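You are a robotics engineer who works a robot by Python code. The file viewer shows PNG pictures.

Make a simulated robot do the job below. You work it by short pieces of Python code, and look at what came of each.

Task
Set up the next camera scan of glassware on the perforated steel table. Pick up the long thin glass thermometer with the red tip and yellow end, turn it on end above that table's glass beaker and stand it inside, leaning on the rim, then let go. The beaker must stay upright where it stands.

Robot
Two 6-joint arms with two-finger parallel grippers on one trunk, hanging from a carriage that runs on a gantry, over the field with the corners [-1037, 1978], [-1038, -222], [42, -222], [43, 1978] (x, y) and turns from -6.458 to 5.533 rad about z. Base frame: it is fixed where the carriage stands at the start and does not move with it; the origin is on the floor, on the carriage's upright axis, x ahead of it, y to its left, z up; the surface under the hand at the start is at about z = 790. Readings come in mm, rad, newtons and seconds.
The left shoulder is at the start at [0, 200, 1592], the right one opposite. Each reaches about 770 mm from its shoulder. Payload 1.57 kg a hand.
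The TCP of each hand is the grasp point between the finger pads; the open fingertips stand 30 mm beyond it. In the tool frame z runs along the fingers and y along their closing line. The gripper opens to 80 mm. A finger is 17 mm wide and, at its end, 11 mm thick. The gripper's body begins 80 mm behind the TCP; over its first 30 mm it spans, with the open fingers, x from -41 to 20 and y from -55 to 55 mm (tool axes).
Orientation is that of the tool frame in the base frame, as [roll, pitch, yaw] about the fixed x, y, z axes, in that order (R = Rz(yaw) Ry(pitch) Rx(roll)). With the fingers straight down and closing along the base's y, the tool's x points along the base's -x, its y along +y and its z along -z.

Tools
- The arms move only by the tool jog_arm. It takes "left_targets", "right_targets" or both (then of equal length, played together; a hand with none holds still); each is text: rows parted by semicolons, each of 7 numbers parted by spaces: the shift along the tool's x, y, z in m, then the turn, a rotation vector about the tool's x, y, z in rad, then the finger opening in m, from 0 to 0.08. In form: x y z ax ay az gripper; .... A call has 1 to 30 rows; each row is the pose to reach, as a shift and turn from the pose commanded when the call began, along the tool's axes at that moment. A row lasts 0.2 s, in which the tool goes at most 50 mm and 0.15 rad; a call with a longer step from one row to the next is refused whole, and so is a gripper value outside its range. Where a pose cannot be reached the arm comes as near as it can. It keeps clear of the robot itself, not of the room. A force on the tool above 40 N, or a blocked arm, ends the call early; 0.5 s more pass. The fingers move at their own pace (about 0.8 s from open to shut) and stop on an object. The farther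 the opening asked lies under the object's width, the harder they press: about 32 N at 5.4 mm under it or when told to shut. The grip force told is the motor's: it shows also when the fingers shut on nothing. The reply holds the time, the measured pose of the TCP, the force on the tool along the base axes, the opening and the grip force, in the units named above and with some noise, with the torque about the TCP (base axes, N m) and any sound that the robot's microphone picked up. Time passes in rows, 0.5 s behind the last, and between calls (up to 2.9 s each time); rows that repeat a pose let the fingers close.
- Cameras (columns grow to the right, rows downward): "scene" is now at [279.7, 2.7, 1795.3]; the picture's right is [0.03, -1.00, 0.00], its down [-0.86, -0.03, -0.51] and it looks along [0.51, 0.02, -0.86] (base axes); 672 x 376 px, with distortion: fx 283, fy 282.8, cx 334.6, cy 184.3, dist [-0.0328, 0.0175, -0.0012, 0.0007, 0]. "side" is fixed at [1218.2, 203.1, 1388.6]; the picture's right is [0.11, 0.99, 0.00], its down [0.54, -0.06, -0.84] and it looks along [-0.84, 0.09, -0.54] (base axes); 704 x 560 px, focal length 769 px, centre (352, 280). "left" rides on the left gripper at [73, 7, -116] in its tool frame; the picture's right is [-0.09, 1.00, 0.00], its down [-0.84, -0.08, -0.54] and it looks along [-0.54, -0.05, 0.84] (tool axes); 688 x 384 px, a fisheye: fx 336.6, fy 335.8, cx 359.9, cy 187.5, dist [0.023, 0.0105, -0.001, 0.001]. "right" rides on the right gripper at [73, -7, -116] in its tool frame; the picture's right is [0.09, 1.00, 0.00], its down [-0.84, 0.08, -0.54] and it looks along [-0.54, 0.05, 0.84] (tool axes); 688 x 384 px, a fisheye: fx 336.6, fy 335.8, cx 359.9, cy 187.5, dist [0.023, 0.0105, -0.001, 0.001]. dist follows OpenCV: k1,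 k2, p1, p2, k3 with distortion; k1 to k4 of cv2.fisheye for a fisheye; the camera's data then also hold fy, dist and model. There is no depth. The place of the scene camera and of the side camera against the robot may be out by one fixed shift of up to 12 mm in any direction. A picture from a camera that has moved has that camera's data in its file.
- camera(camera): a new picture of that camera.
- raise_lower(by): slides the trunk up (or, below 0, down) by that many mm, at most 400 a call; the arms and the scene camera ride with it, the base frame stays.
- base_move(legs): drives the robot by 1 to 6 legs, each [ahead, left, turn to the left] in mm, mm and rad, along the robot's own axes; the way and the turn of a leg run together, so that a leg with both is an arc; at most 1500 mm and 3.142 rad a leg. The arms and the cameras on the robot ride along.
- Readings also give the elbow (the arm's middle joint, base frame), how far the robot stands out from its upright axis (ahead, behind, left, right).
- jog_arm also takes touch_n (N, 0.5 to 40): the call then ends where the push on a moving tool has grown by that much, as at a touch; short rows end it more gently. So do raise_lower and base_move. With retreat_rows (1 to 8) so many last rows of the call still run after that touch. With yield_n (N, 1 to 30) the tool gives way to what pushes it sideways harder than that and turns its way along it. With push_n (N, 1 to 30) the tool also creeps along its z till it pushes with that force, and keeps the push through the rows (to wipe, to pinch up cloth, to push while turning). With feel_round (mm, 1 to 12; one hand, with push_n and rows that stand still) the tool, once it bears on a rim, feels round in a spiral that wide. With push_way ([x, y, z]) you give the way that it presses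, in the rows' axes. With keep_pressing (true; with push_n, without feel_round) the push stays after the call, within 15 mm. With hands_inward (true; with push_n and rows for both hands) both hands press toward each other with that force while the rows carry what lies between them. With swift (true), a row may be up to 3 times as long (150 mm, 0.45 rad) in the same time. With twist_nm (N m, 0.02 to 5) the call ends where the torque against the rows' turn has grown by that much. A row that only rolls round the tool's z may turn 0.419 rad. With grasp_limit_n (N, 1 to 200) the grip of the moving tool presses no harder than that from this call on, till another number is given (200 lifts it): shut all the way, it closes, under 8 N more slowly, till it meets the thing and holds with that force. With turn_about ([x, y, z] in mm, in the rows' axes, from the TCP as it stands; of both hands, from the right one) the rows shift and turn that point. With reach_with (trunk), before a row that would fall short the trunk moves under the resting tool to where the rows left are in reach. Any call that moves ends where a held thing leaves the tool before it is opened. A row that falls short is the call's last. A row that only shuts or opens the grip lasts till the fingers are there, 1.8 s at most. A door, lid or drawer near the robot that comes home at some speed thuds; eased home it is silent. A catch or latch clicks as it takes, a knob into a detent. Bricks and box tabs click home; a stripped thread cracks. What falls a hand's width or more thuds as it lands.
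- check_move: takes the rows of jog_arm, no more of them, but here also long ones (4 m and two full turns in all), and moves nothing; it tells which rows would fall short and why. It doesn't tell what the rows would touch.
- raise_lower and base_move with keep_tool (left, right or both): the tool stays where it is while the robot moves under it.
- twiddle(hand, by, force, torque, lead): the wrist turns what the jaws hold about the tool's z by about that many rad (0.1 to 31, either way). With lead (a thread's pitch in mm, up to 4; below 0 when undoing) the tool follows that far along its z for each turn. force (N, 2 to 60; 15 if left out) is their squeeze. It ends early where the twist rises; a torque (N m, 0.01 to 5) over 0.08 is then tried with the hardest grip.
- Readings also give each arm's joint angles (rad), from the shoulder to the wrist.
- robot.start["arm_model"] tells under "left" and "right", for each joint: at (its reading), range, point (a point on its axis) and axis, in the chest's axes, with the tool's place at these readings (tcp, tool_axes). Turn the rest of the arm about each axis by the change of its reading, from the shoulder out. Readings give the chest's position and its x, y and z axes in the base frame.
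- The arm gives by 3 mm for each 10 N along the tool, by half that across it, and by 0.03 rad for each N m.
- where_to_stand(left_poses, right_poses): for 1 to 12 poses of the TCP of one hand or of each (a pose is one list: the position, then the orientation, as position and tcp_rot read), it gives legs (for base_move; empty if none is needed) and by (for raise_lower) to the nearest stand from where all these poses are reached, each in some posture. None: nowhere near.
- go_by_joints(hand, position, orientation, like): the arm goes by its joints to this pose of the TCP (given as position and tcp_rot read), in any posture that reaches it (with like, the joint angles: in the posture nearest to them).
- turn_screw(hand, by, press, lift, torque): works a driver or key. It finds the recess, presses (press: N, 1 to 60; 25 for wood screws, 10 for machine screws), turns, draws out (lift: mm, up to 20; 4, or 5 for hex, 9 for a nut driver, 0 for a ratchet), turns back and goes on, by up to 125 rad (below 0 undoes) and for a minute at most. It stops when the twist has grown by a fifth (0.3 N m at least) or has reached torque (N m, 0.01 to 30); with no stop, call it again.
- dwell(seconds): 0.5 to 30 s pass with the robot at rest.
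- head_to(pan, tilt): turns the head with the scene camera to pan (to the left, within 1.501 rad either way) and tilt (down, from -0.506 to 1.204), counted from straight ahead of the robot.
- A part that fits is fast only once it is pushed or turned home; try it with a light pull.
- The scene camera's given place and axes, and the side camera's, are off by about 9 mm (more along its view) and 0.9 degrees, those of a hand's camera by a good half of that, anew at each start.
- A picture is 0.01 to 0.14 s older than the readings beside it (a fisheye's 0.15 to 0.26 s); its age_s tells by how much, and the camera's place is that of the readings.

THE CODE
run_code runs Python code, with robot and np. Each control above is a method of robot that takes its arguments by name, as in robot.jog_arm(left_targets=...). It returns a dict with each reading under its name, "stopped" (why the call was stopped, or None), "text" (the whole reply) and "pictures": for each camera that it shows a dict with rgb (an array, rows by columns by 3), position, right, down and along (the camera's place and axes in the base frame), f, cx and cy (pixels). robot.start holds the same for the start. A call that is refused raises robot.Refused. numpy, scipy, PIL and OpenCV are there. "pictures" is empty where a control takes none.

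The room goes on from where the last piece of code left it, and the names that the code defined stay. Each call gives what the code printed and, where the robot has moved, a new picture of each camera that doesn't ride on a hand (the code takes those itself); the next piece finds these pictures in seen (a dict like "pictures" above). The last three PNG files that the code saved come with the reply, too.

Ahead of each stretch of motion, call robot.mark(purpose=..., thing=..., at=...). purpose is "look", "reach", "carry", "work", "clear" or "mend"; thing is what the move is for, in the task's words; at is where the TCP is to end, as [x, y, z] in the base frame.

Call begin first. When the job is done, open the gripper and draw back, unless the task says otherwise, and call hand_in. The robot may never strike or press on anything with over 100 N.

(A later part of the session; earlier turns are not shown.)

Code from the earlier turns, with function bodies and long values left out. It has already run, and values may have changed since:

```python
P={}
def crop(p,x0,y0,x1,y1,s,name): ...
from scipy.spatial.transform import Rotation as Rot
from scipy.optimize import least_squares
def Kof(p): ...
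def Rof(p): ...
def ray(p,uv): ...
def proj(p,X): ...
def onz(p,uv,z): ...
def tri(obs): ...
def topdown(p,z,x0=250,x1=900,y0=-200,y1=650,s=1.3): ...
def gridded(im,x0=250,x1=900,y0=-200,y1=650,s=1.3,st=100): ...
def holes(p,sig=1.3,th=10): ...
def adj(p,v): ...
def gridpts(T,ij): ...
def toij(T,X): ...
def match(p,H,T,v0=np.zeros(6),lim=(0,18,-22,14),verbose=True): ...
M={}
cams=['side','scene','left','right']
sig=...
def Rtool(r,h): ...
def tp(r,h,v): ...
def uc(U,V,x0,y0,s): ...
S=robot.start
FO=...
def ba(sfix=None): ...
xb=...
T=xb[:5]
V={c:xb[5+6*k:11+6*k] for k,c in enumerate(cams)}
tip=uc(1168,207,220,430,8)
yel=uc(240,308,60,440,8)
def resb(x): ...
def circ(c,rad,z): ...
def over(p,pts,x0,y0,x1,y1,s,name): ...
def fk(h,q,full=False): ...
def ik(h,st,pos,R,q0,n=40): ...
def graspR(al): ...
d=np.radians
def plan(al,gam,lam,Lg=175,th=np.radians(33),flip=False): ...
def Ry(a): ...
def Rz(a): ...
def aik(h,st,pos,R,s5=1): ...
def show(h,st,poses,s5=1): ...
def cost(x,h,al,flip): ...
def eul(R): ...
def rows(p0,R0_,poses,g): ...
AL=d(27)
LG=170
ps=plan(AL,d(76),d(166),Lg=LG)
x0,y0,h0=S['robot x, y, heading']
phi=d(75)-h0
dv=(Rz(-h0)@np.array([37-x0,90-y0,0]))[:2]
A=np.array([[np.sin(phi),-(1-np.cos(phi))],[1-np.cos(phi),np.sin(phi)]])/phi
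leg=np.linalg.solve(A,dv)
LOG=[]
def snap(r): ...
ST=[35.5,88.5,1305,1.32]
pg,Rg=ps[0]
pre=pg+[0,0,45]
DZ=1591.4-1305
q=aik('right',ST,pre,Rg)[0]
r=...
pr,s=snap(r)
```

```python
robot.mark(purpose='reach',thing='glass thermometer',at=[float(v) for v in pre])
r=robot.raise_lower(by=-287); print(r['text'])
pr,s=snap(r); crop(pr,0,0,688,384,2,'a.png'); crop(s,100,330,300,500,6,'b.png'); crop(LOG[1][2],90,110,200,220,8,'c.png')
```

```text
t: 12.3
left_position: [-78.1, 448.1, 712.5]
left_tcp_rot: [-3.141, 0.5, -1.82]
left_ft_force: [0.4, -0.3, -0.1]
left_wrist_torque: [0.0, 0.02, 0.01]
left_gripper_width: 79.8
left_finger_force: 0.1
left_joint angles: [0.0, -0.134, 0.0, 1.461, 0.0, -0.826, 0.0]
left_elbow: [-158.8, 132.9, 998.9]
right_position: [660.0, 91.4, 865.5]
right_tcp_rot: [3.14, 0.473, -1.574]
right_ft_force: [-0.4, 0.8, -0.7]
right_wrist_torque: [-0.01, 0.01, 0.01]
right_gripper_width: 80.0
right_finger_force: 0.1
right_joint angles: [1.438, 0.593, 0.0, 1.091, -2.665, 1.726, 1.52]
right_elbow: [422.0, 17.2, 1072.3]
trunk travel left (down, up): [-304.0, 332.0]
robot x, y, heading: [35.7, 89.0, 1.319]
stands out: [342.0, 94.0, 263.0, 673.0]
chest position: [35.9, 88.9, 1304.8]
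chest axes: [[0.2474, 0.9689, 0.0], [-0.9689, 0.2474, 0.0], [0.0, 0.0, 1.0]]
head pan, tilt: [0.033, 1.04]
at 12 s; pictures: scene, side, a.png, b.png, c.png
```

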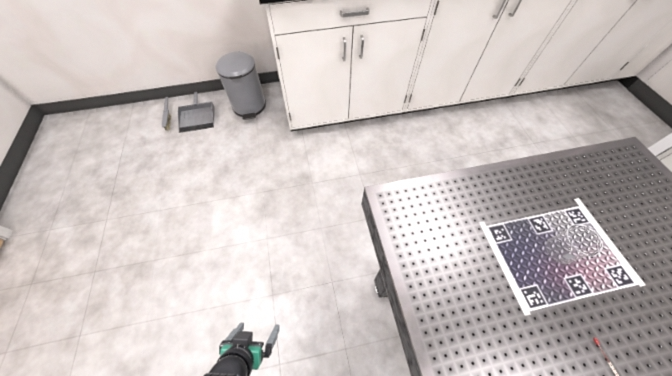

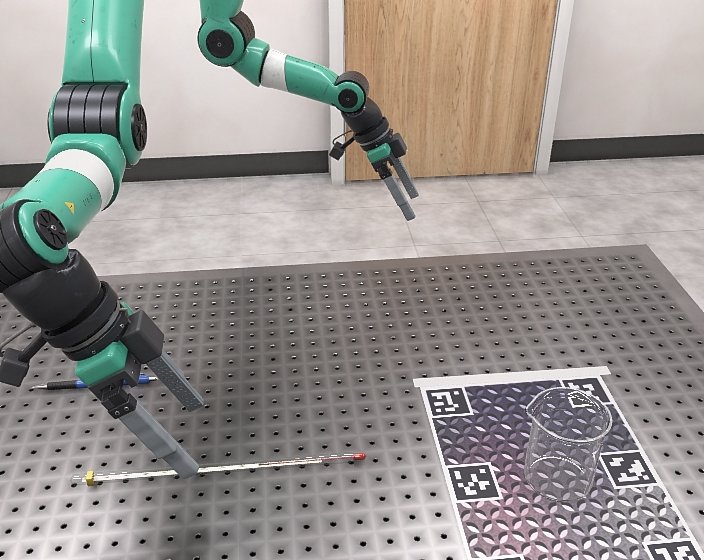

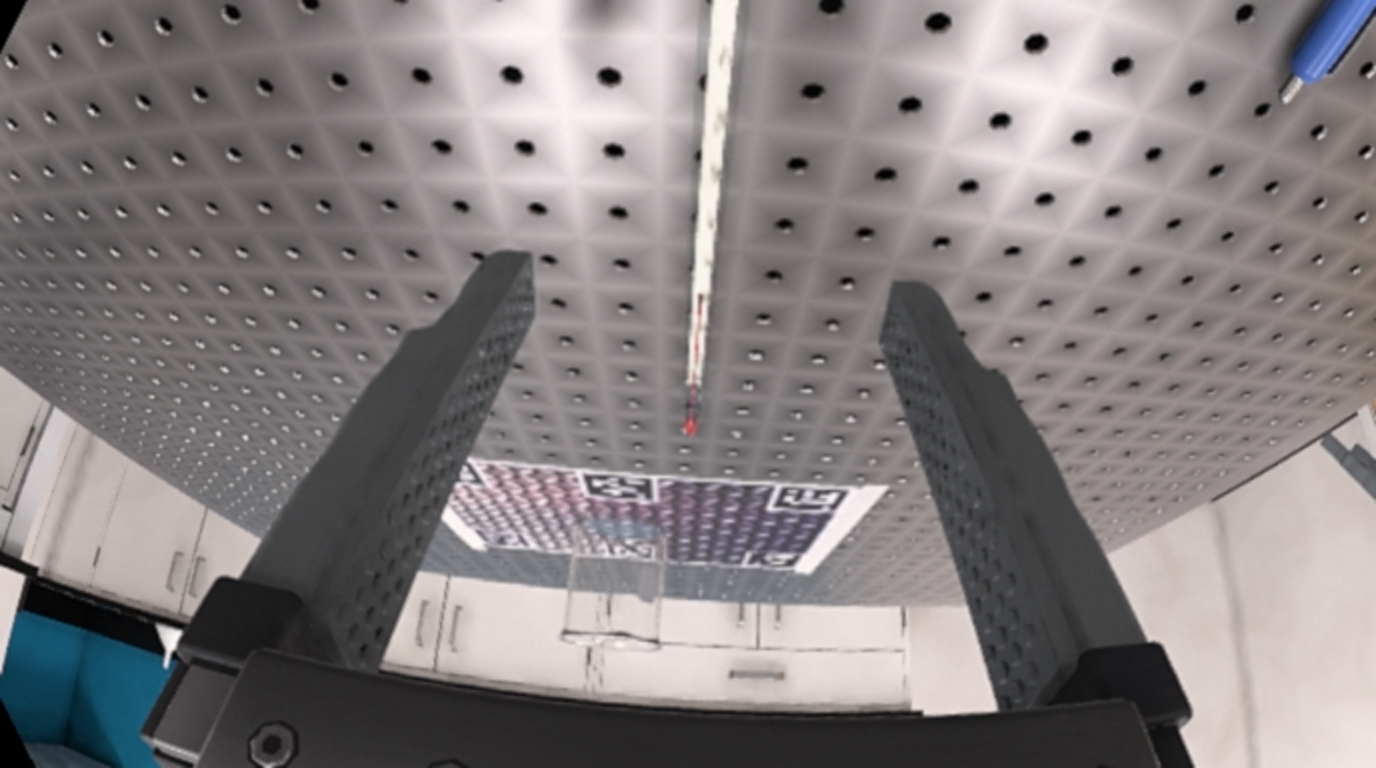

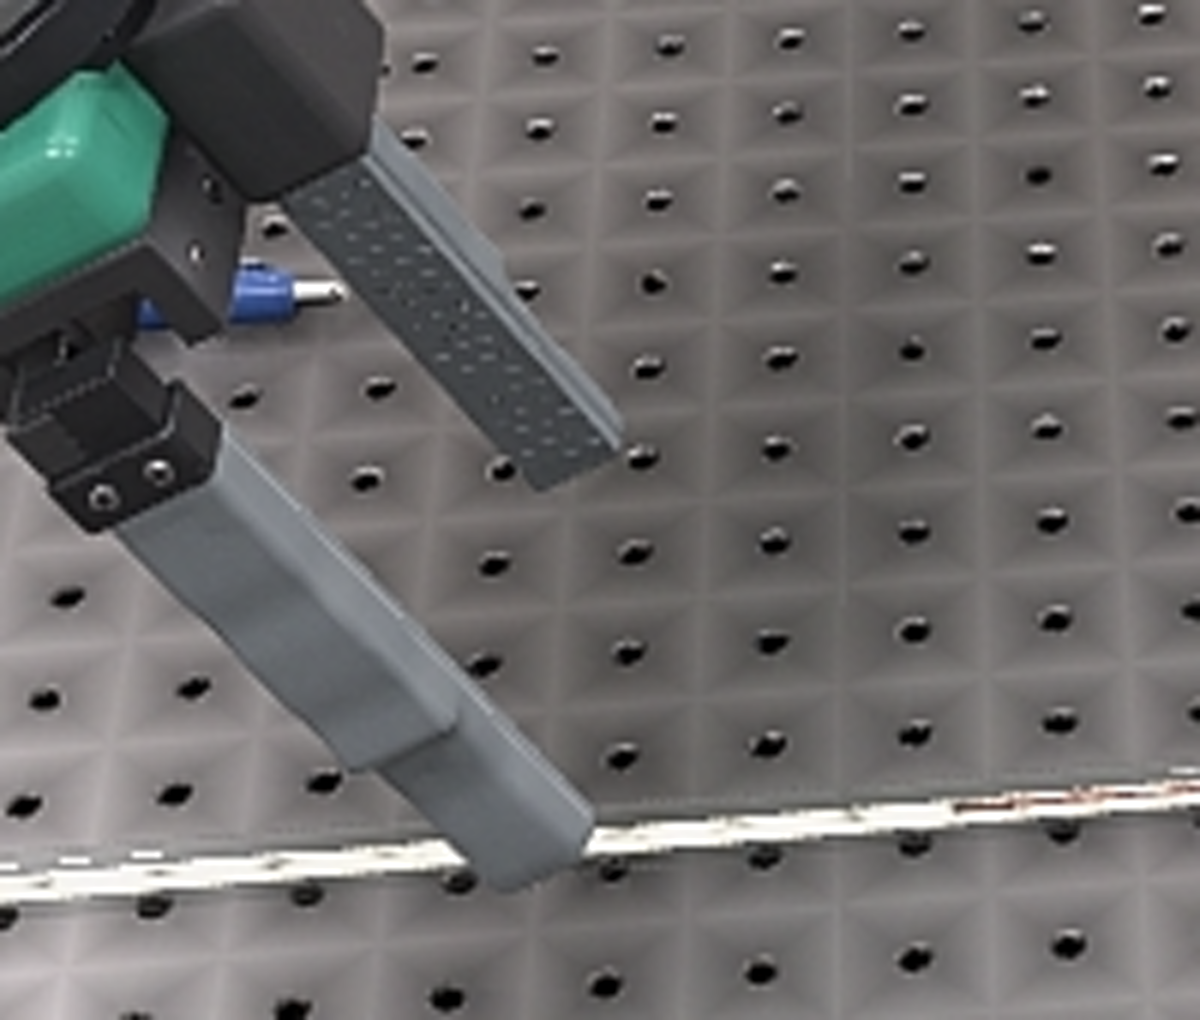

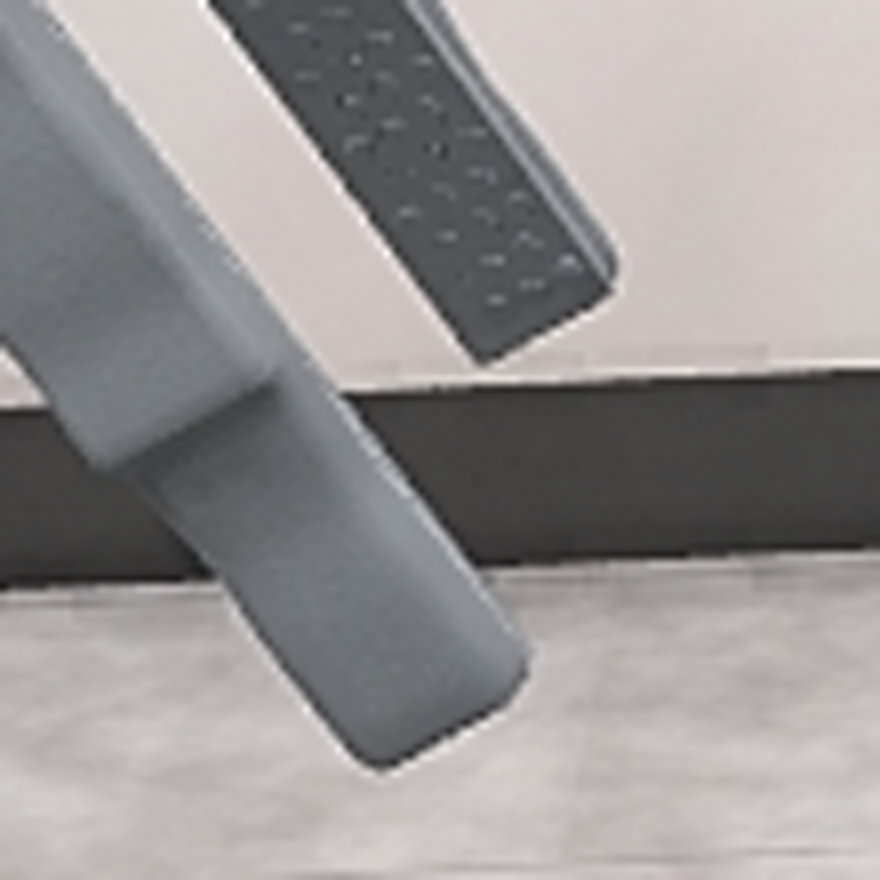

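```python
MR={}
for k in [1,2]:
    p=LOG[k][1]
    MR[k]=match(p,holes(p,1.3 if k==1 else 2.2,10),T,V['right'],lim=(0,26,-16,0) if k==1 else (7,21,-16,-6))
FS=[(2,1,40,uc(538,492,100,330,6)),(2,-1,40,uc(624,453,100,330,6)),(1,1,40,uc(482,368,90,110,8)),(1,-1,40,uc(617,290,90,110,8))]
def pert(p,e,c):
    # rigid error e of the hand (shift, turn about c), base axes
    q=dict(p); Re=Rot.from_rotvec(e[3:]).as_matrix(); q['position']=Re@(np.array(p['position'])-c)+c+e[:3]
    q['right'],q['down'],q['along']=(Re@Rof(p)).T; return q
def pertX(X,e,c): return Rot.from_rotvec(e[3:]).apply(X-c)+c+e[:3]
def ba2(sfix=None):
    hands={'L':(S,'left'),'R':(S,'right'),1:(LOG[1][0],'right'),2:(LOG[2][0],'right')}
    def parts(x):
        Vv={c:x[5+6*k:11+6*k] for k,c in enumerate(cams)}
        E={k:x[30+6*i:36+6*i] for i,k in enumerate(hands)}
        C={k:np.array(hands[k][0][hands[k][1]+'_position']) for k in hands}
        return Vv,E,C
    def fres(x):
        Vv,E,C=parts(x); o=[]
        for c,h,sx,y,uv in FO:
            X=tp(S,h,[sx*x[29],y,30]); k=h[0].upper()
            if c=='side': X=pertX(X,E[k],C[k])
            o.append(proj(adj(P[c],Vv[c]),X)[0]-uv)
        for k,sx,y,uv in FS:
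            o.append(proj(adj(P['side'],Vv['side']),pertX(tp(LOG[k][0],'right',[sx*x[29],y,30]),E[k],C[k]))[0]-uv)
        return np.array(o)
    def res(x):
        Tt=x[:5]; Vv,E,C=parts(x); out=[]
        views=[(adj(P['side'],Vv['side']),M['side']),(adj(P['scene'],Vv['scene']),M['scene']),(pert(adj(P['left'],Vv['left']),E['L'],C['L']),M['left']),(pert(adj(P['right'],Vv['right']),E['R'],C['R']),M['right'])]
        views+=[(pert(adj(LOG[k][1],Vv['right']),E[k],C[k]),MR[k]) for k in [1,2]]
        for q,m in views:
            e=(proj(q,gridpts(Tt,m[1]))-m[2]).ravel()/0.8; out.append(np.sign(e)*np.sqrt(2*(np.sqrt(1+e*e)-1)))
        for c in cams: out.append(Vv[c]/np.array(sig[c])/1.8)
        for k in E: out.append(E[k]/(np.array([1.5]*3+[.005]*3) if k in 'LR' else 1) if isinstance(k,str) else E[k]/np.array([.4]*3+[.004]*3))
        out.append(fres(x).ravel()/0.7)
        if sfix: out.append([(Tt[4]-sfix)/0.001])
        return np.concatenate(out)
    r=least_squares(res,np.r_[xb,np.zeros(24)],x_scale='jac')
    cov=np.linalg.inv(r.jac.T@r.jac)
    print('T',r.x[:5],np.sqrt(np.diag(cov))[:5],'cost',r.cost,'w',r.x[29])
    Vv,E,C=parts(r.x)
    for c in cams: print(c,Vv[c][:3],np.degrees(Vv[c][3:]))
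    for k in E: print(k,E[k][:3],np.degrees(E[k][3:]))
    print(fres(r.x).round(1).tolist())
    return r.x[:5],Vv,E,C
ba2(25); T,V,E,C=ba2()
Q={'side':adj(P['side'],V['side']),'scene':adj(P['scene'],V['scene']),'left':pert(adj(P['left'],V['left']),E['L'],C['L']),'right':pert(adj(P['right'],V['right']),E['R'],C['R'])}
for k in [1,2]: Q[k]=pert(adj(LOG[k][1],V['right']),E[k],C[k])
zt=T[2]
print('tip',tri([(Q['side'],tip),(Q['left'],uc(777,283,230,100,4)),(Q[1],uc(717.5,73,0,0,2))]))
print('yel',tri([(Q['side'],yel),(Q['scene'],uc(1088,461,160,160,6)),(Q['right'],(327,294))]))
rb=least_squares(resb,[690,465,90,37,34]); BK=rb.x; print(BK)
pts=np.vstack([circ(BK,BK[3],zt+BK[2]),circ(BK,BK[4],zt+3)])
over(Q[1],pts,280,90,370,175,10,'a.png'); over(Q[2],pts,260,240,360,335,10,'b.png'); crop(Q[2],310,0,400,230,5,'c.png')
```

```text
153 1077 rms 0.12288446655533654 med 0.06824695872754205 [ 9.137 -3.065 13.857] [-0.908 -0.51  -0.37 ]
78 404 rms 0.4024285159687183 med 0.1962944335888892 [ 7.235 -0.664 11.518] [-0.572 -0.845 -0.003]
T [313.007 332.61  790.951  -0.002  25.   ] [0.703 0.867 0.357 0.003 0.001] cost 260.92825972772744 w 8.181469821031392
side [-7.863  8.928  8.835] [-0.593  0.326  0.179]
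scene [-0.276 -0.533 34.771] [ 0.599 -0.42  -0.307]
left [-5.406  0.608  9.243] [-0.115 -0.276  0.335]
right [ 5.522 -1.827 13.565] [-0.651 -0.647  0.068]
L [ 2.857 -0.565  0.029] [ 0.1   -0.116  0.038]
R [ 3.609  0.85  -0.552] [-0.109 -0.083 -0.277]
1 [-0.414  0.615 -1.959] [ 0.183 -0.068  0.418]
2 [-0.057 -0.628  2.025] [-0.051 -0.152 -0.199]
[[-0.8, -0.7], [1.0, 0.3], [0.6, 0.6], [-1.1, -0.6], [0.2, -0.3], [0.4, -0.7], [-1.0, -0.4], [-0.9, 0.0], [0.3, -0.2], [0.4, 0.6], [0.2, -0.9], [0.5, -0.2], [0.2, 0.5], [-0.3, 0.4], [-0.2, -1.6], [-0.2, -1.3]]
T [309.328 335.132 788.733  -0.001  25.286] [0.883 0.944 0.48  0.003 0.041] cost 236.8787648945386 w 8.263899186054163
side [-5.099  8.831  0.916] [-0.584  0.269  0.136]
scene [ 0.879 -2.074 25.34 ] [ 0.599 -0.46  -0.373]
left [-5.53   0.636  8.1  ] [-0.154 -0.242  0.321]
right [ 5.227 -1.933 12.225] [-0.697 -0.557  0.025]
L [-0.772  0.432  0.274] [ 0.1   -0.063  0.08 ]
R [ 0.625 -0.052 -0.332] [-0.162 -0.038 -0.285]
1 [-0.344  0.496 -0.775] [ 0.229 -0.109  0.367]
2 [ 0.341 -0.517  0.8  ] [-0.109 -0.183 -0.236]
[[-0.2, -0.8], [1.6, 0.3], [-0.1, 0.6], [-1.7, -0.5], [1.2, -0.1], [1.3, -0.4], [-1.5, -0.1], [-1.5, 0.3], [0.8, -0.6], [0.0, 0.3], [0.6, -1.4], [0.1, -0.6], [-0.0, 0.3], [-0.6, 0.3], [-0.6, -1.2], [-0.5, -0.9]]
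tip (array([662.143, 274.616, 796.386]), [array([-0.1, -0.5]), array([ 0. , -0.2]), array([-0.4, -0. ])])
yel (array([662.101,  -2.304, 796.01 ]), [array([ 0.2, -0.1]), array([ 0.3, -0. ]), array([ 0.5, -0. ])])
[707.851 463.851  88.774  36.282  32.692]
at 12 s; pictures: a.png, b.png, c.png
```

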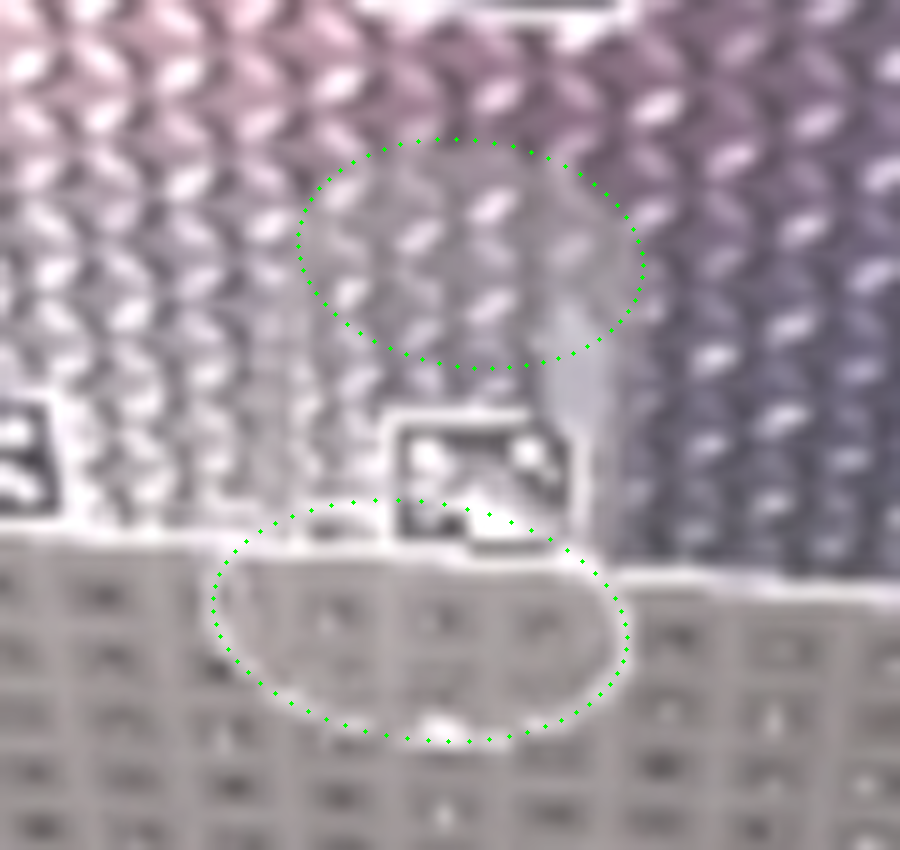

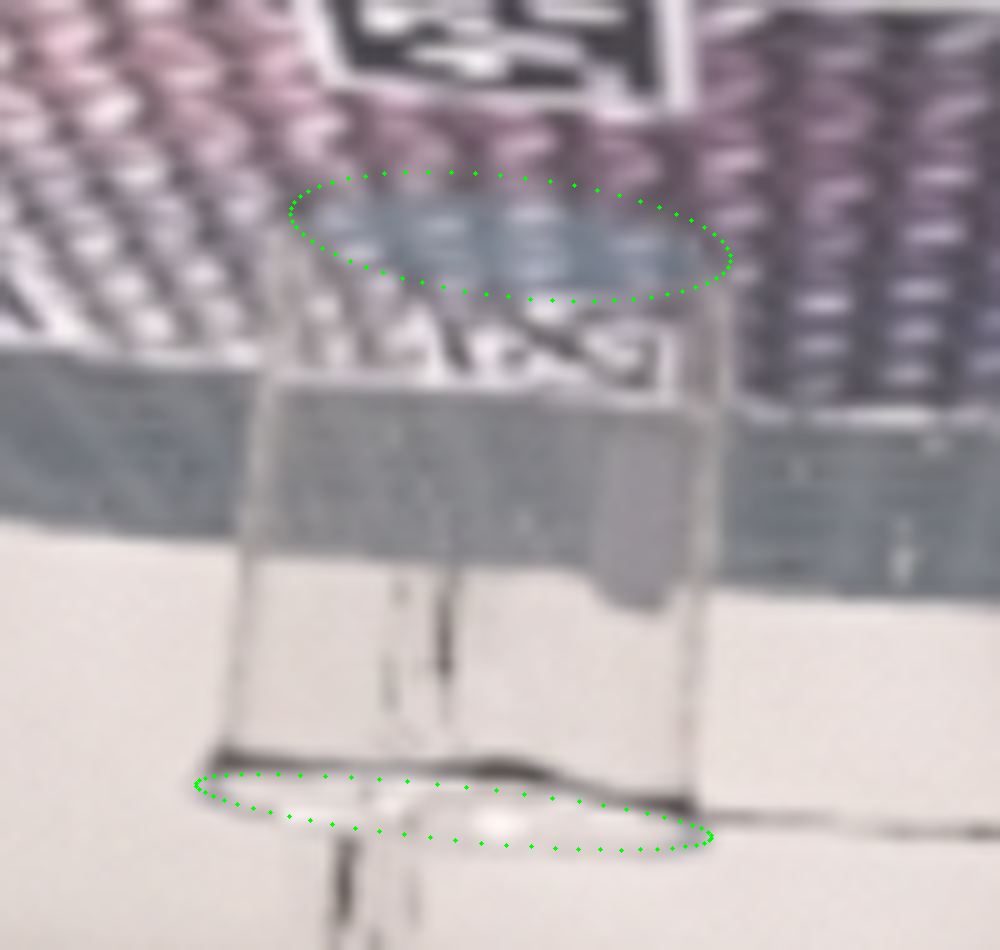

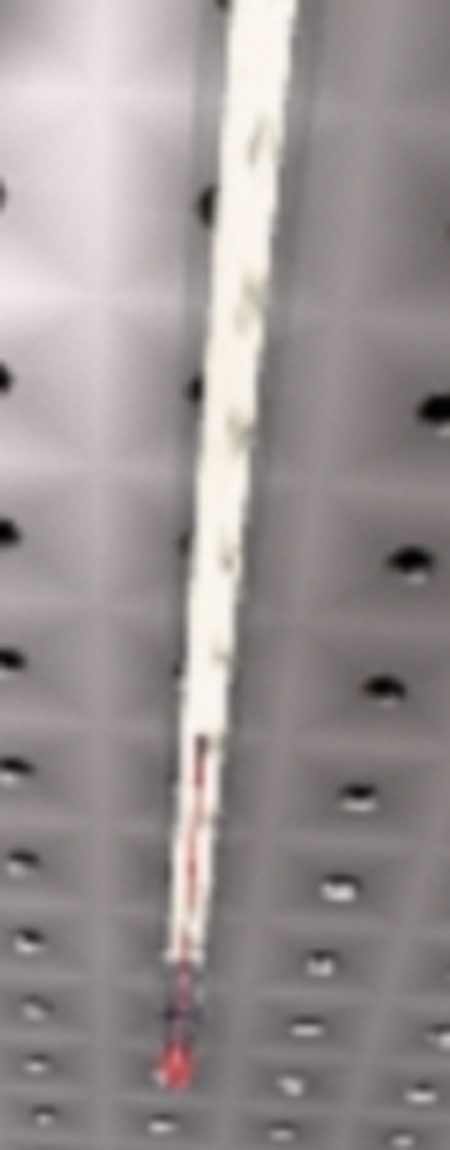

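```python
print('tag',tri([(Q['side'],uc(107,160,400,350,4)),(Q['right'],uc(225,158,540,230,7)),(Q[1],uc(827,162,0,0,2)),(Q[2],uc(847,488,0,0,2))]))
q2=adj(LOG[2][1],V['right'])
for U,Vv in [(201,20),(323,20),(183,300),(293,300),(203,740),(176,1070)]:
    print(onz(Q[2],uc(U,Vv,310,0,5),796.2),onz(q2,uc(U,Vv,310,0,5),795.4))
print(tp(r,'right',[0,0,30]),tp(r,'right',[8.5,0,30]))
```

```text
tag (array([564.307, 357.551, 789.699]), [array([-0.2,  1.2]), array([ 0.1, -0.2]), array([-0.1, -0. ]), array([0.6, 1.1])])
[666.518  56.846 796.2  ] [666.09   57.473 795.4  ]
[656.109  55.836 796.2  ] [655.69   56.439 795.4  ]
[666.782  89.018 796.2  ] [666.223  89.675 795.4  ]
[655.962  87.896 796.2  ] [655.409  88.535 795.4  ]
[661.434 163.367 796.2  ] [660.57  164.206 795.4  ]
[662.016 268.523 796.2  ] [660.717 269.902 795.4  ]
[659.996 105.067 838.794] [659.972  97.5   834.922]
at 12 s; pictures: none, as the robot has not moved
```

```python
cmd=[pre+[0,0,DZ-287],Rg.copy()]
def brief(r):
    print('stopped',r['stopped'],{k:r[k] for k in r if k.startswith('right_') or k in('t','chest position')})
    for l in r['text'].split('\n'):
        if ':' not in l or l.split(':')[0] not in r: print('>>',l)
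def go(poses,g,**kw):
    global cmd
    r=robot.jog_arm(right_targets=rows(cmd[0],cmd[1],poses,g),**kw)
    cmd=[np.array(poses[-1][0],float),poses[-1][1]] if not r['stopped'] else [np.array(r['right_position']),Rtool(r,'right')]
    brief(r); return r
pgr=cmd[0]+[0.5,0,-44]
robot.mark(purpose='reach',thing='glass thermometer',at=[float(v) for v in pgr])
fr=np.array([5,10,15,20,25,30,35,39,42,44])/44
r=go([(cmd[0]+(pgr-cmd[0])*f,Rg) for f in fr],list(np.clip(np.linspace(0.072,0.0,10),0.024,1)),touch_n=4)
pr,s=snap(r); crop(pr,240,40,480,260,4,'a.png'); crop(s,140,410,280,510,8,'b.png')
```

```text
stopped None {'t': 14.8, 'right_position': [661.8, 92.2, 820.8], 'right_tcp_rot': [-3.14, 0.474, -1.568], 'right_ft_force': [0.3, -0.2, 0.0], 'right_wrist_torque': [0.02, -0.04, -0.02], 'right_gripper_width': 24.0, 'right_finger_force': 0.0, 'right_joint angles': [1.44, 0.625, 0.0, 0.845, -2.67, 1.532, 1.417], 'right_elbow': [431.3, 12.6, 1079.1], 'chest position': [35.9, 88.9, 1304.8]}
at 15 s; pictures: scene, side, a.png, b.png
```

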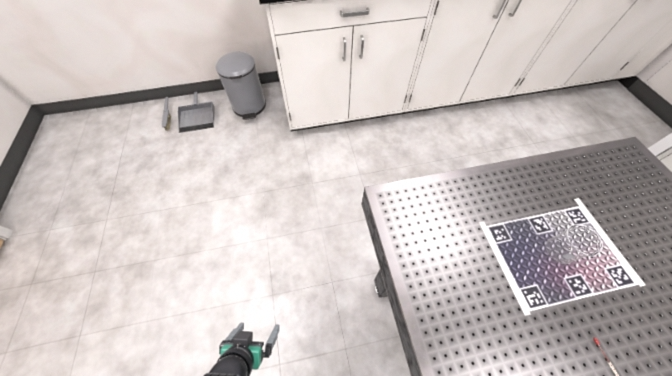

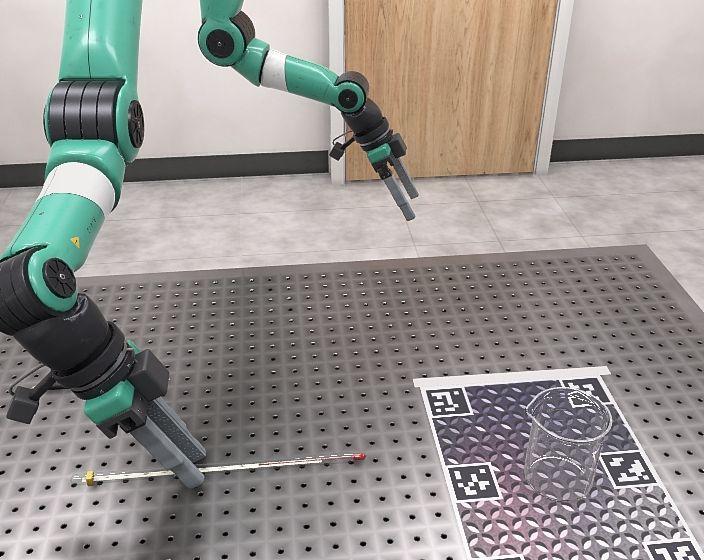

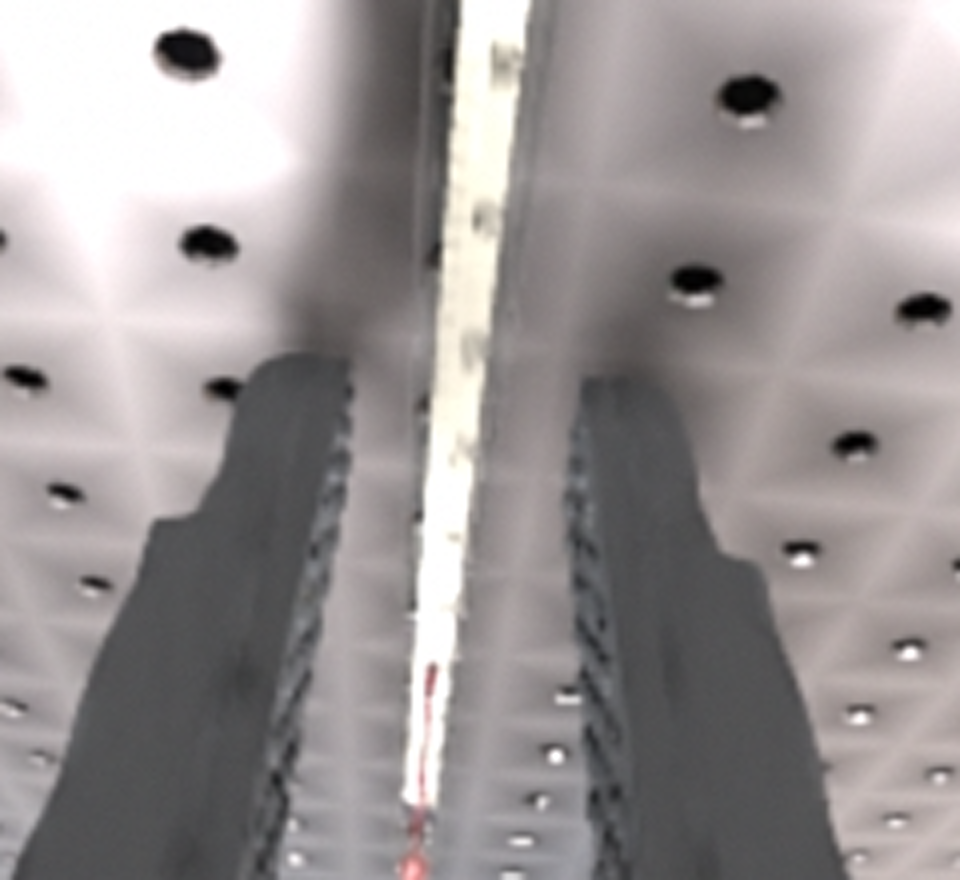

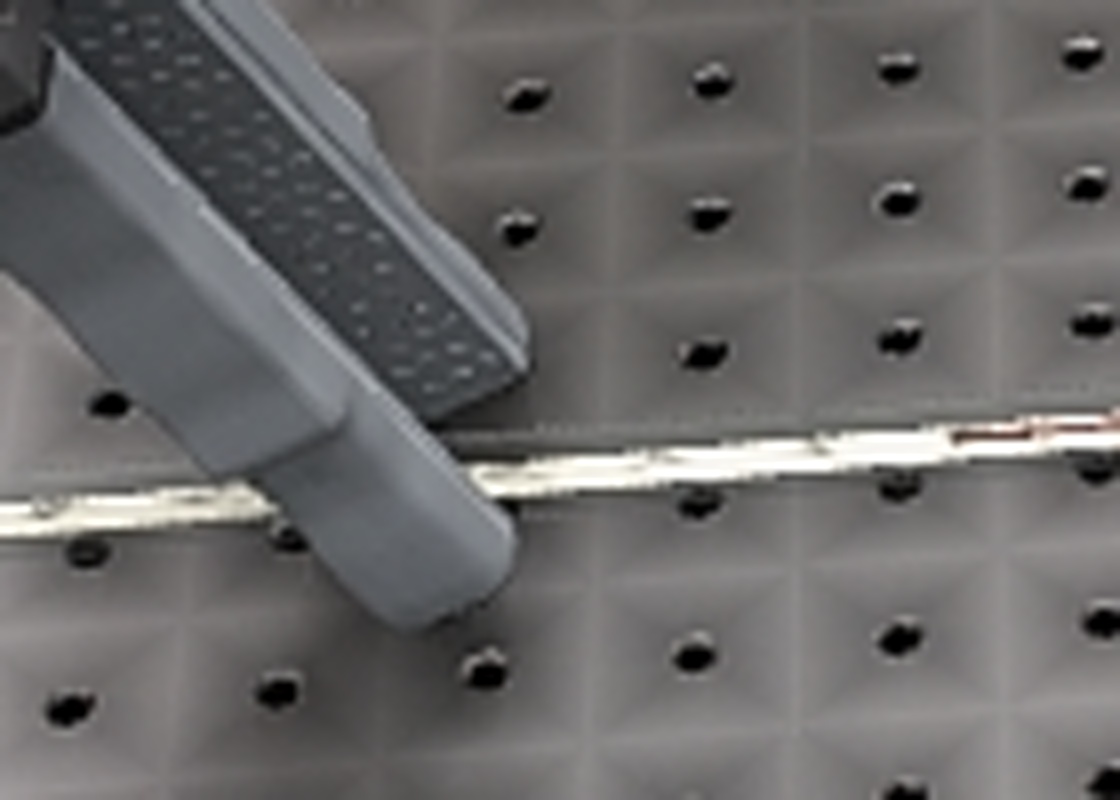

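```python
def onx(p,uv,x):
    o,dd=ray(p,uv); return o+dd*(x-o[0])/dd[0]
up=onx(Q['side'],uc(528,372,140,410,8),662.1-0.5-12); print(up,tp(r,'right',[-8.3,12,30]))
print('axis',onx(Q['side'],uc(620,467,140,410,8),662.1))
if up[2]<800:
    robot.mark(purpose='reach',thing='glass thermometer',at=[float(v) for v in pgr])
    r=go([(cmd[0],Rg)],0.0,grasp_limit_n=15)
    pr,s=snap(r); crop(pr,240,40,480,280,4,'a.png'); crop(s,60,400,400,520,4,'b.png')
```

```text
[649.6   111.699 800.607] [649.789 113.254 797.879]
axis [662.1   123.241 795.283]
at 15 s; pictures: none, as the robot has not moved
```

```python
p=LOG[3][1]
m3=match(p,holes(p,2.6,10),T,V['right'],lim=(7,21,-16,-6))
q3=adj(p,m3[0])
def camtool(p,r,qfit):
    qn=adj(p,V['right']); Rd=Rof(qfit)@Rof(qn).T
    return lambda v: Rd@(tp(r,'right',v)-qn['position'])+qfit['position']
f=camtool(p,r,q3); print(f([8.3,12,30]),f([-8.3,12,30]),tp(r,'right',[8.3,12,30]))
# lower corners seen by the hand camera, placed by their known 24 mm gap
a=ray(q3,uc(352,355,240,40,4)); b=ray(q3,uc(585,376,240,40,4))
for z in [789,791,793,795]: print(z,onz(q3,uc(352,355,240,40,4),z),onz(q3,uc(585,376,240,40,4),z))
pts=[f([x,y,30]) for x in (-8.3,8.3) for y in (12,-12,23,-23)]
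over(Q['side'],pts,170,435,230,500,16,'a.png')
```

```text
76 273 rms 0.8123376684185154 med 0.3500405425148614 [ 5.307 -0.576  9.027] [-0.717 -0.769  0.11 ]
[650.305  96.49  793.133] [650.318 111.255 800.718] [649.83   98.484 790.302]
789 [673.851  99.382 789.   ] [647.216  99.745 789.   ]
791 [673.622  96.908 791.   ] [647.54   97.263 791.   ]
793 [673.394  94.435 793.   ] [647.863  94.782 793.   ]
795 [673.165  91.961 795.   ] [648.186  92.301 795.   ]
at 15 s; pictures: a.png
```

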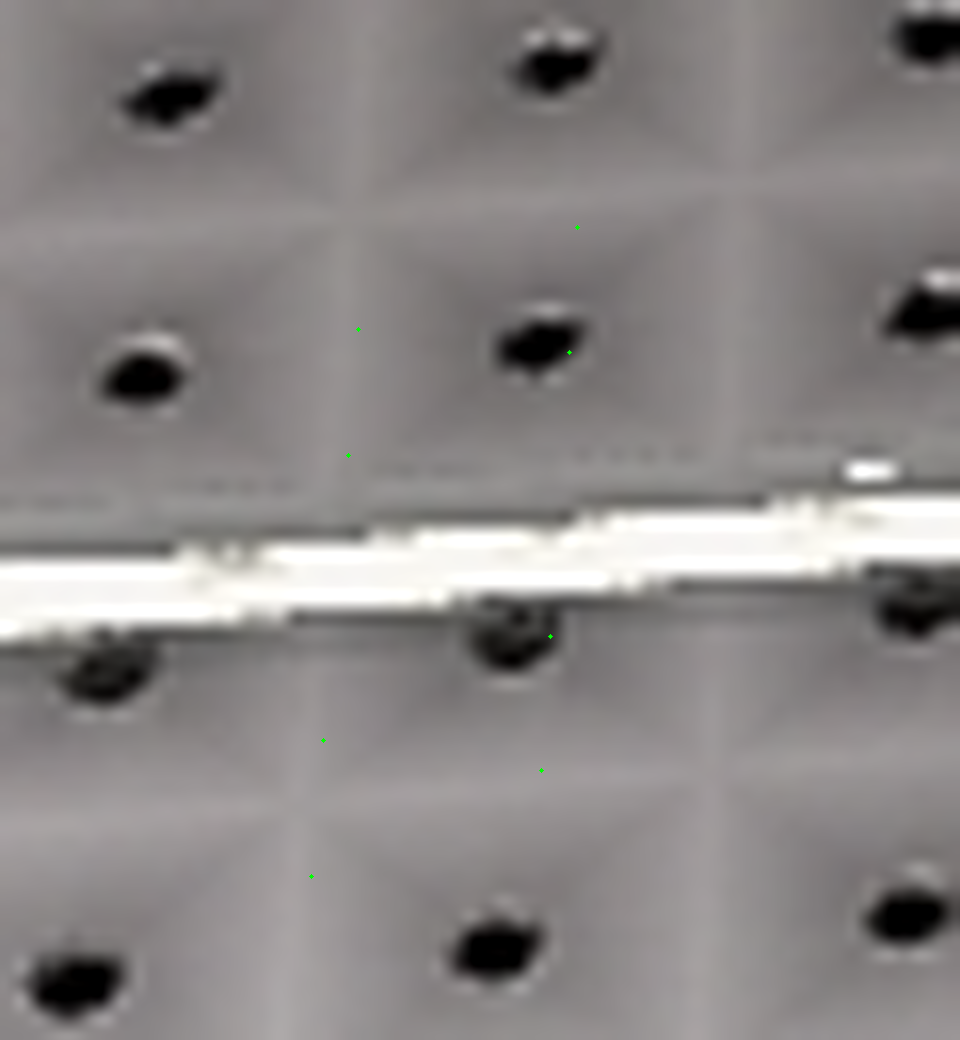

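```python
pgr=cmd[0]+[0,0,-2.5]
robot.mark(purpose='reach',thing='glass thermometer',at=[float(v) for v in pgr])
r=go([(pgr,Rg),(pgr,Rg)],[0.020,0.0],grasp_limit_n=15)
pr,s=snap(r); crop(pr,240,40,480,280,4,'a.png'); crop(s,140,410,280,510,8,'b.png')
```

```text
stopped None {'t': 16.0, 'right_position': [662.0, 90.3, 820.9], 'right_tcp_rot': [-3.141, 0.474, -1.568], 'right_ft_force': [-0.2, -1.0, 5.6], 'right_wrist_torque': [-0.01, 0.05, 0.0], 'right_gripper_width': 9.8, 'right_finger_force': 15.1, 'right_joint angles': [1.442, 0.632, 0.0, 0.826, -2.67, 1.527, 1.41], 'right_elbow': [434.3, 15.2, 1077.8], 'chest position': [36.2, 88.8, 1304.8]}
at 16 s; pictures: scene, side, a.png, b.png
```

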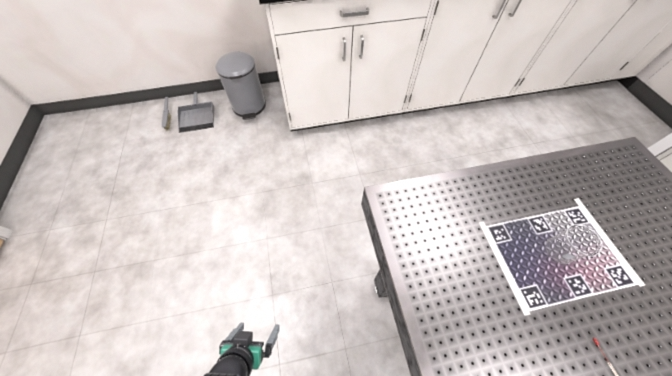

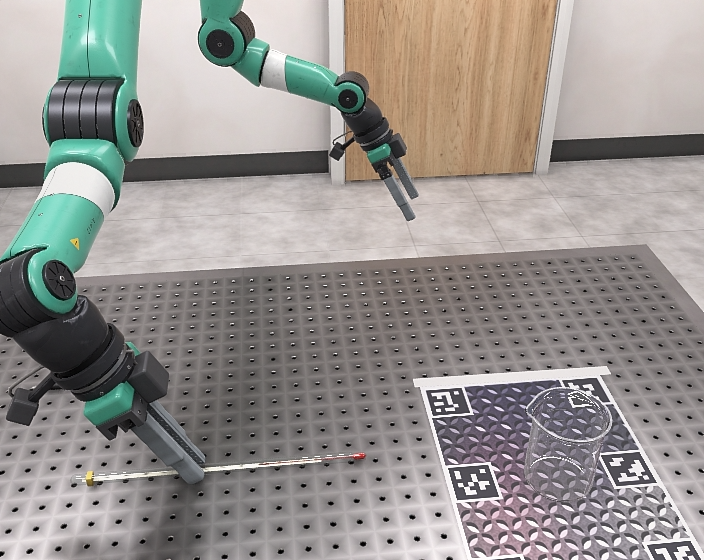

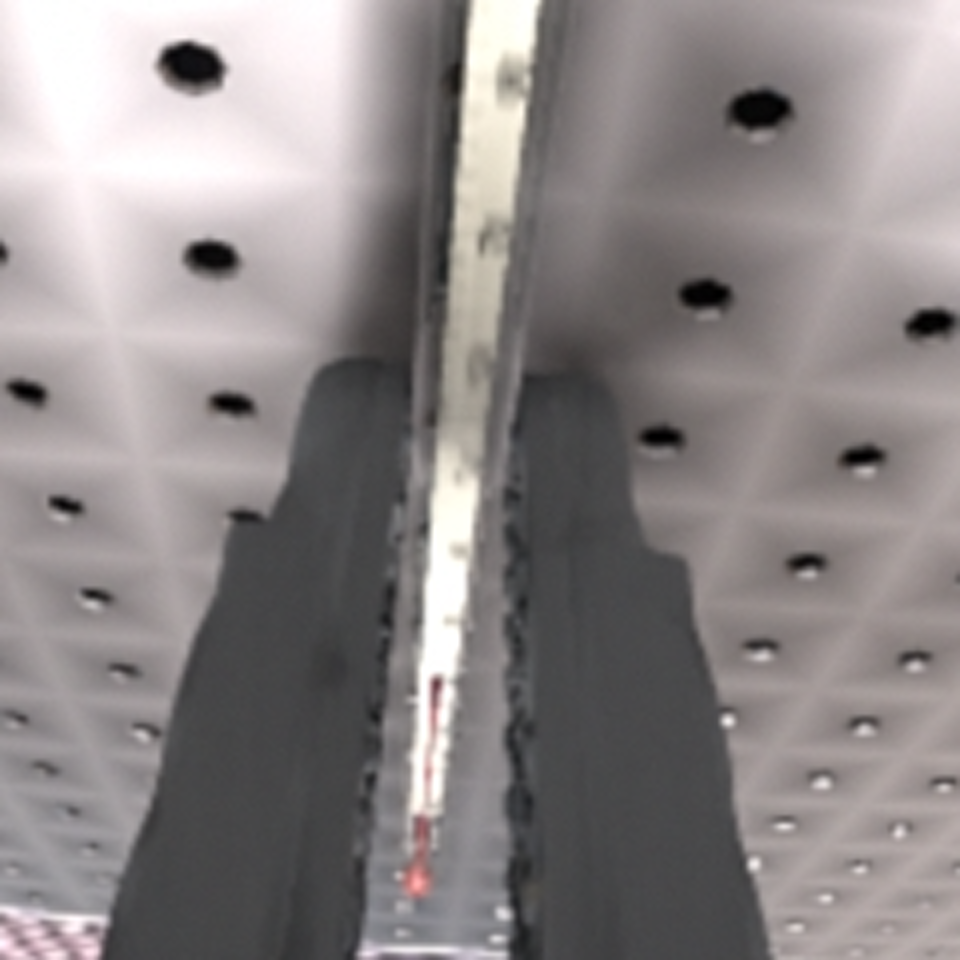

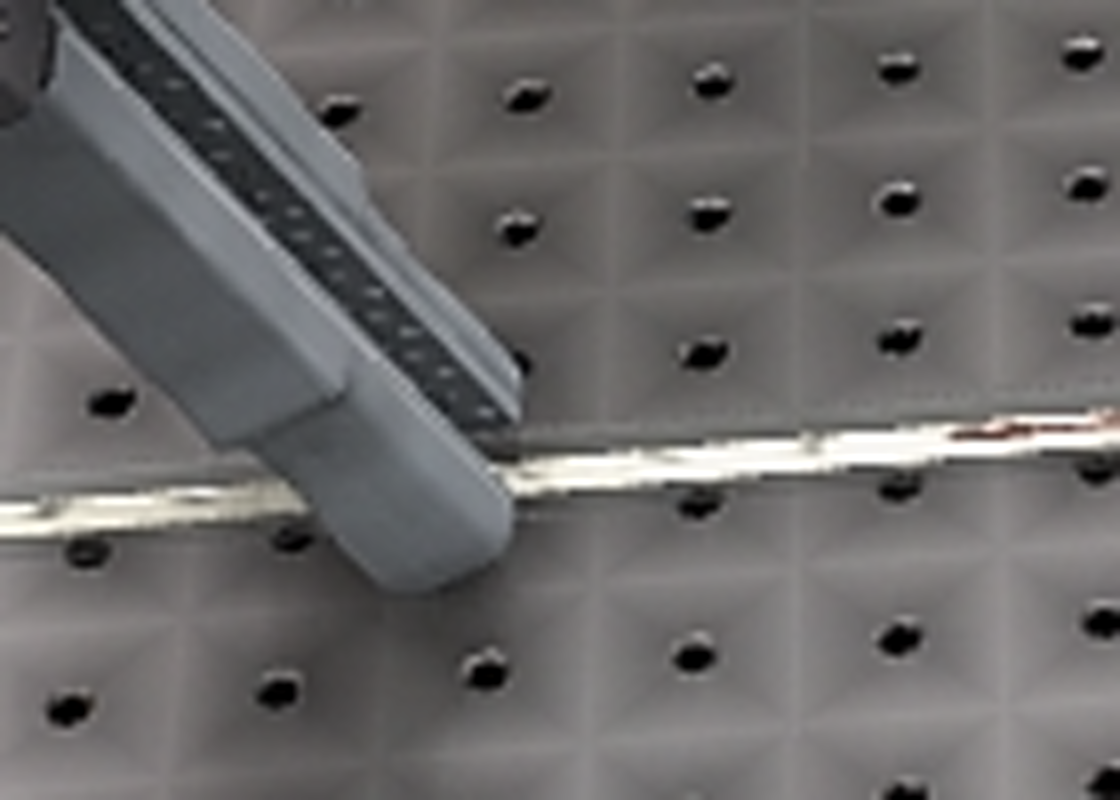

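```python
TIP=np.array([662.1,274.6,796.2]); tipT=Rtool(r,'right').T@(TIP-np.array(r['right_position'])); print(tipT)
p1=cmd[0]+[0,20,75]
robot.mark(purpose='carry',thing='glass thermometer',at=[float(v) for v in p1])
r=go([(cmd[0]+[0,20*f*f,75*f],Rg) for f in [0.08,0.25,0.5,0.78,1]],0.0)
pr,s=snap(r); crop(pr,240,40,480,280,4,'a.png'); crop(s,40,340,420,480,3,'b.png')
```

```text
[-152.706   -0.552  106.1  ]
stopped None {'t': 17.5, 'right_position': [661.1, 109.2, 892.2], 'right_tcp_rot': [-3.141, 0.472, -1.569], 'right_ft_force': [-0.2, -1.3, 0.0], 'right_wrist_torque': [0.01, 0.03, -0.02], 'right_gripper_width': 9.6, 'right_finger_force': 14.4, 'right_joint angles': [1.395, 0.592, 0.0, 1.213, -2.655, 1.812, 1.611], 'right_elbow': [424.4, 27.7, 1072.4], 'chest position': [35.9, 88.8, 1304.8]}
at 18 s; pictures: scene, side, a.png, b.png
```

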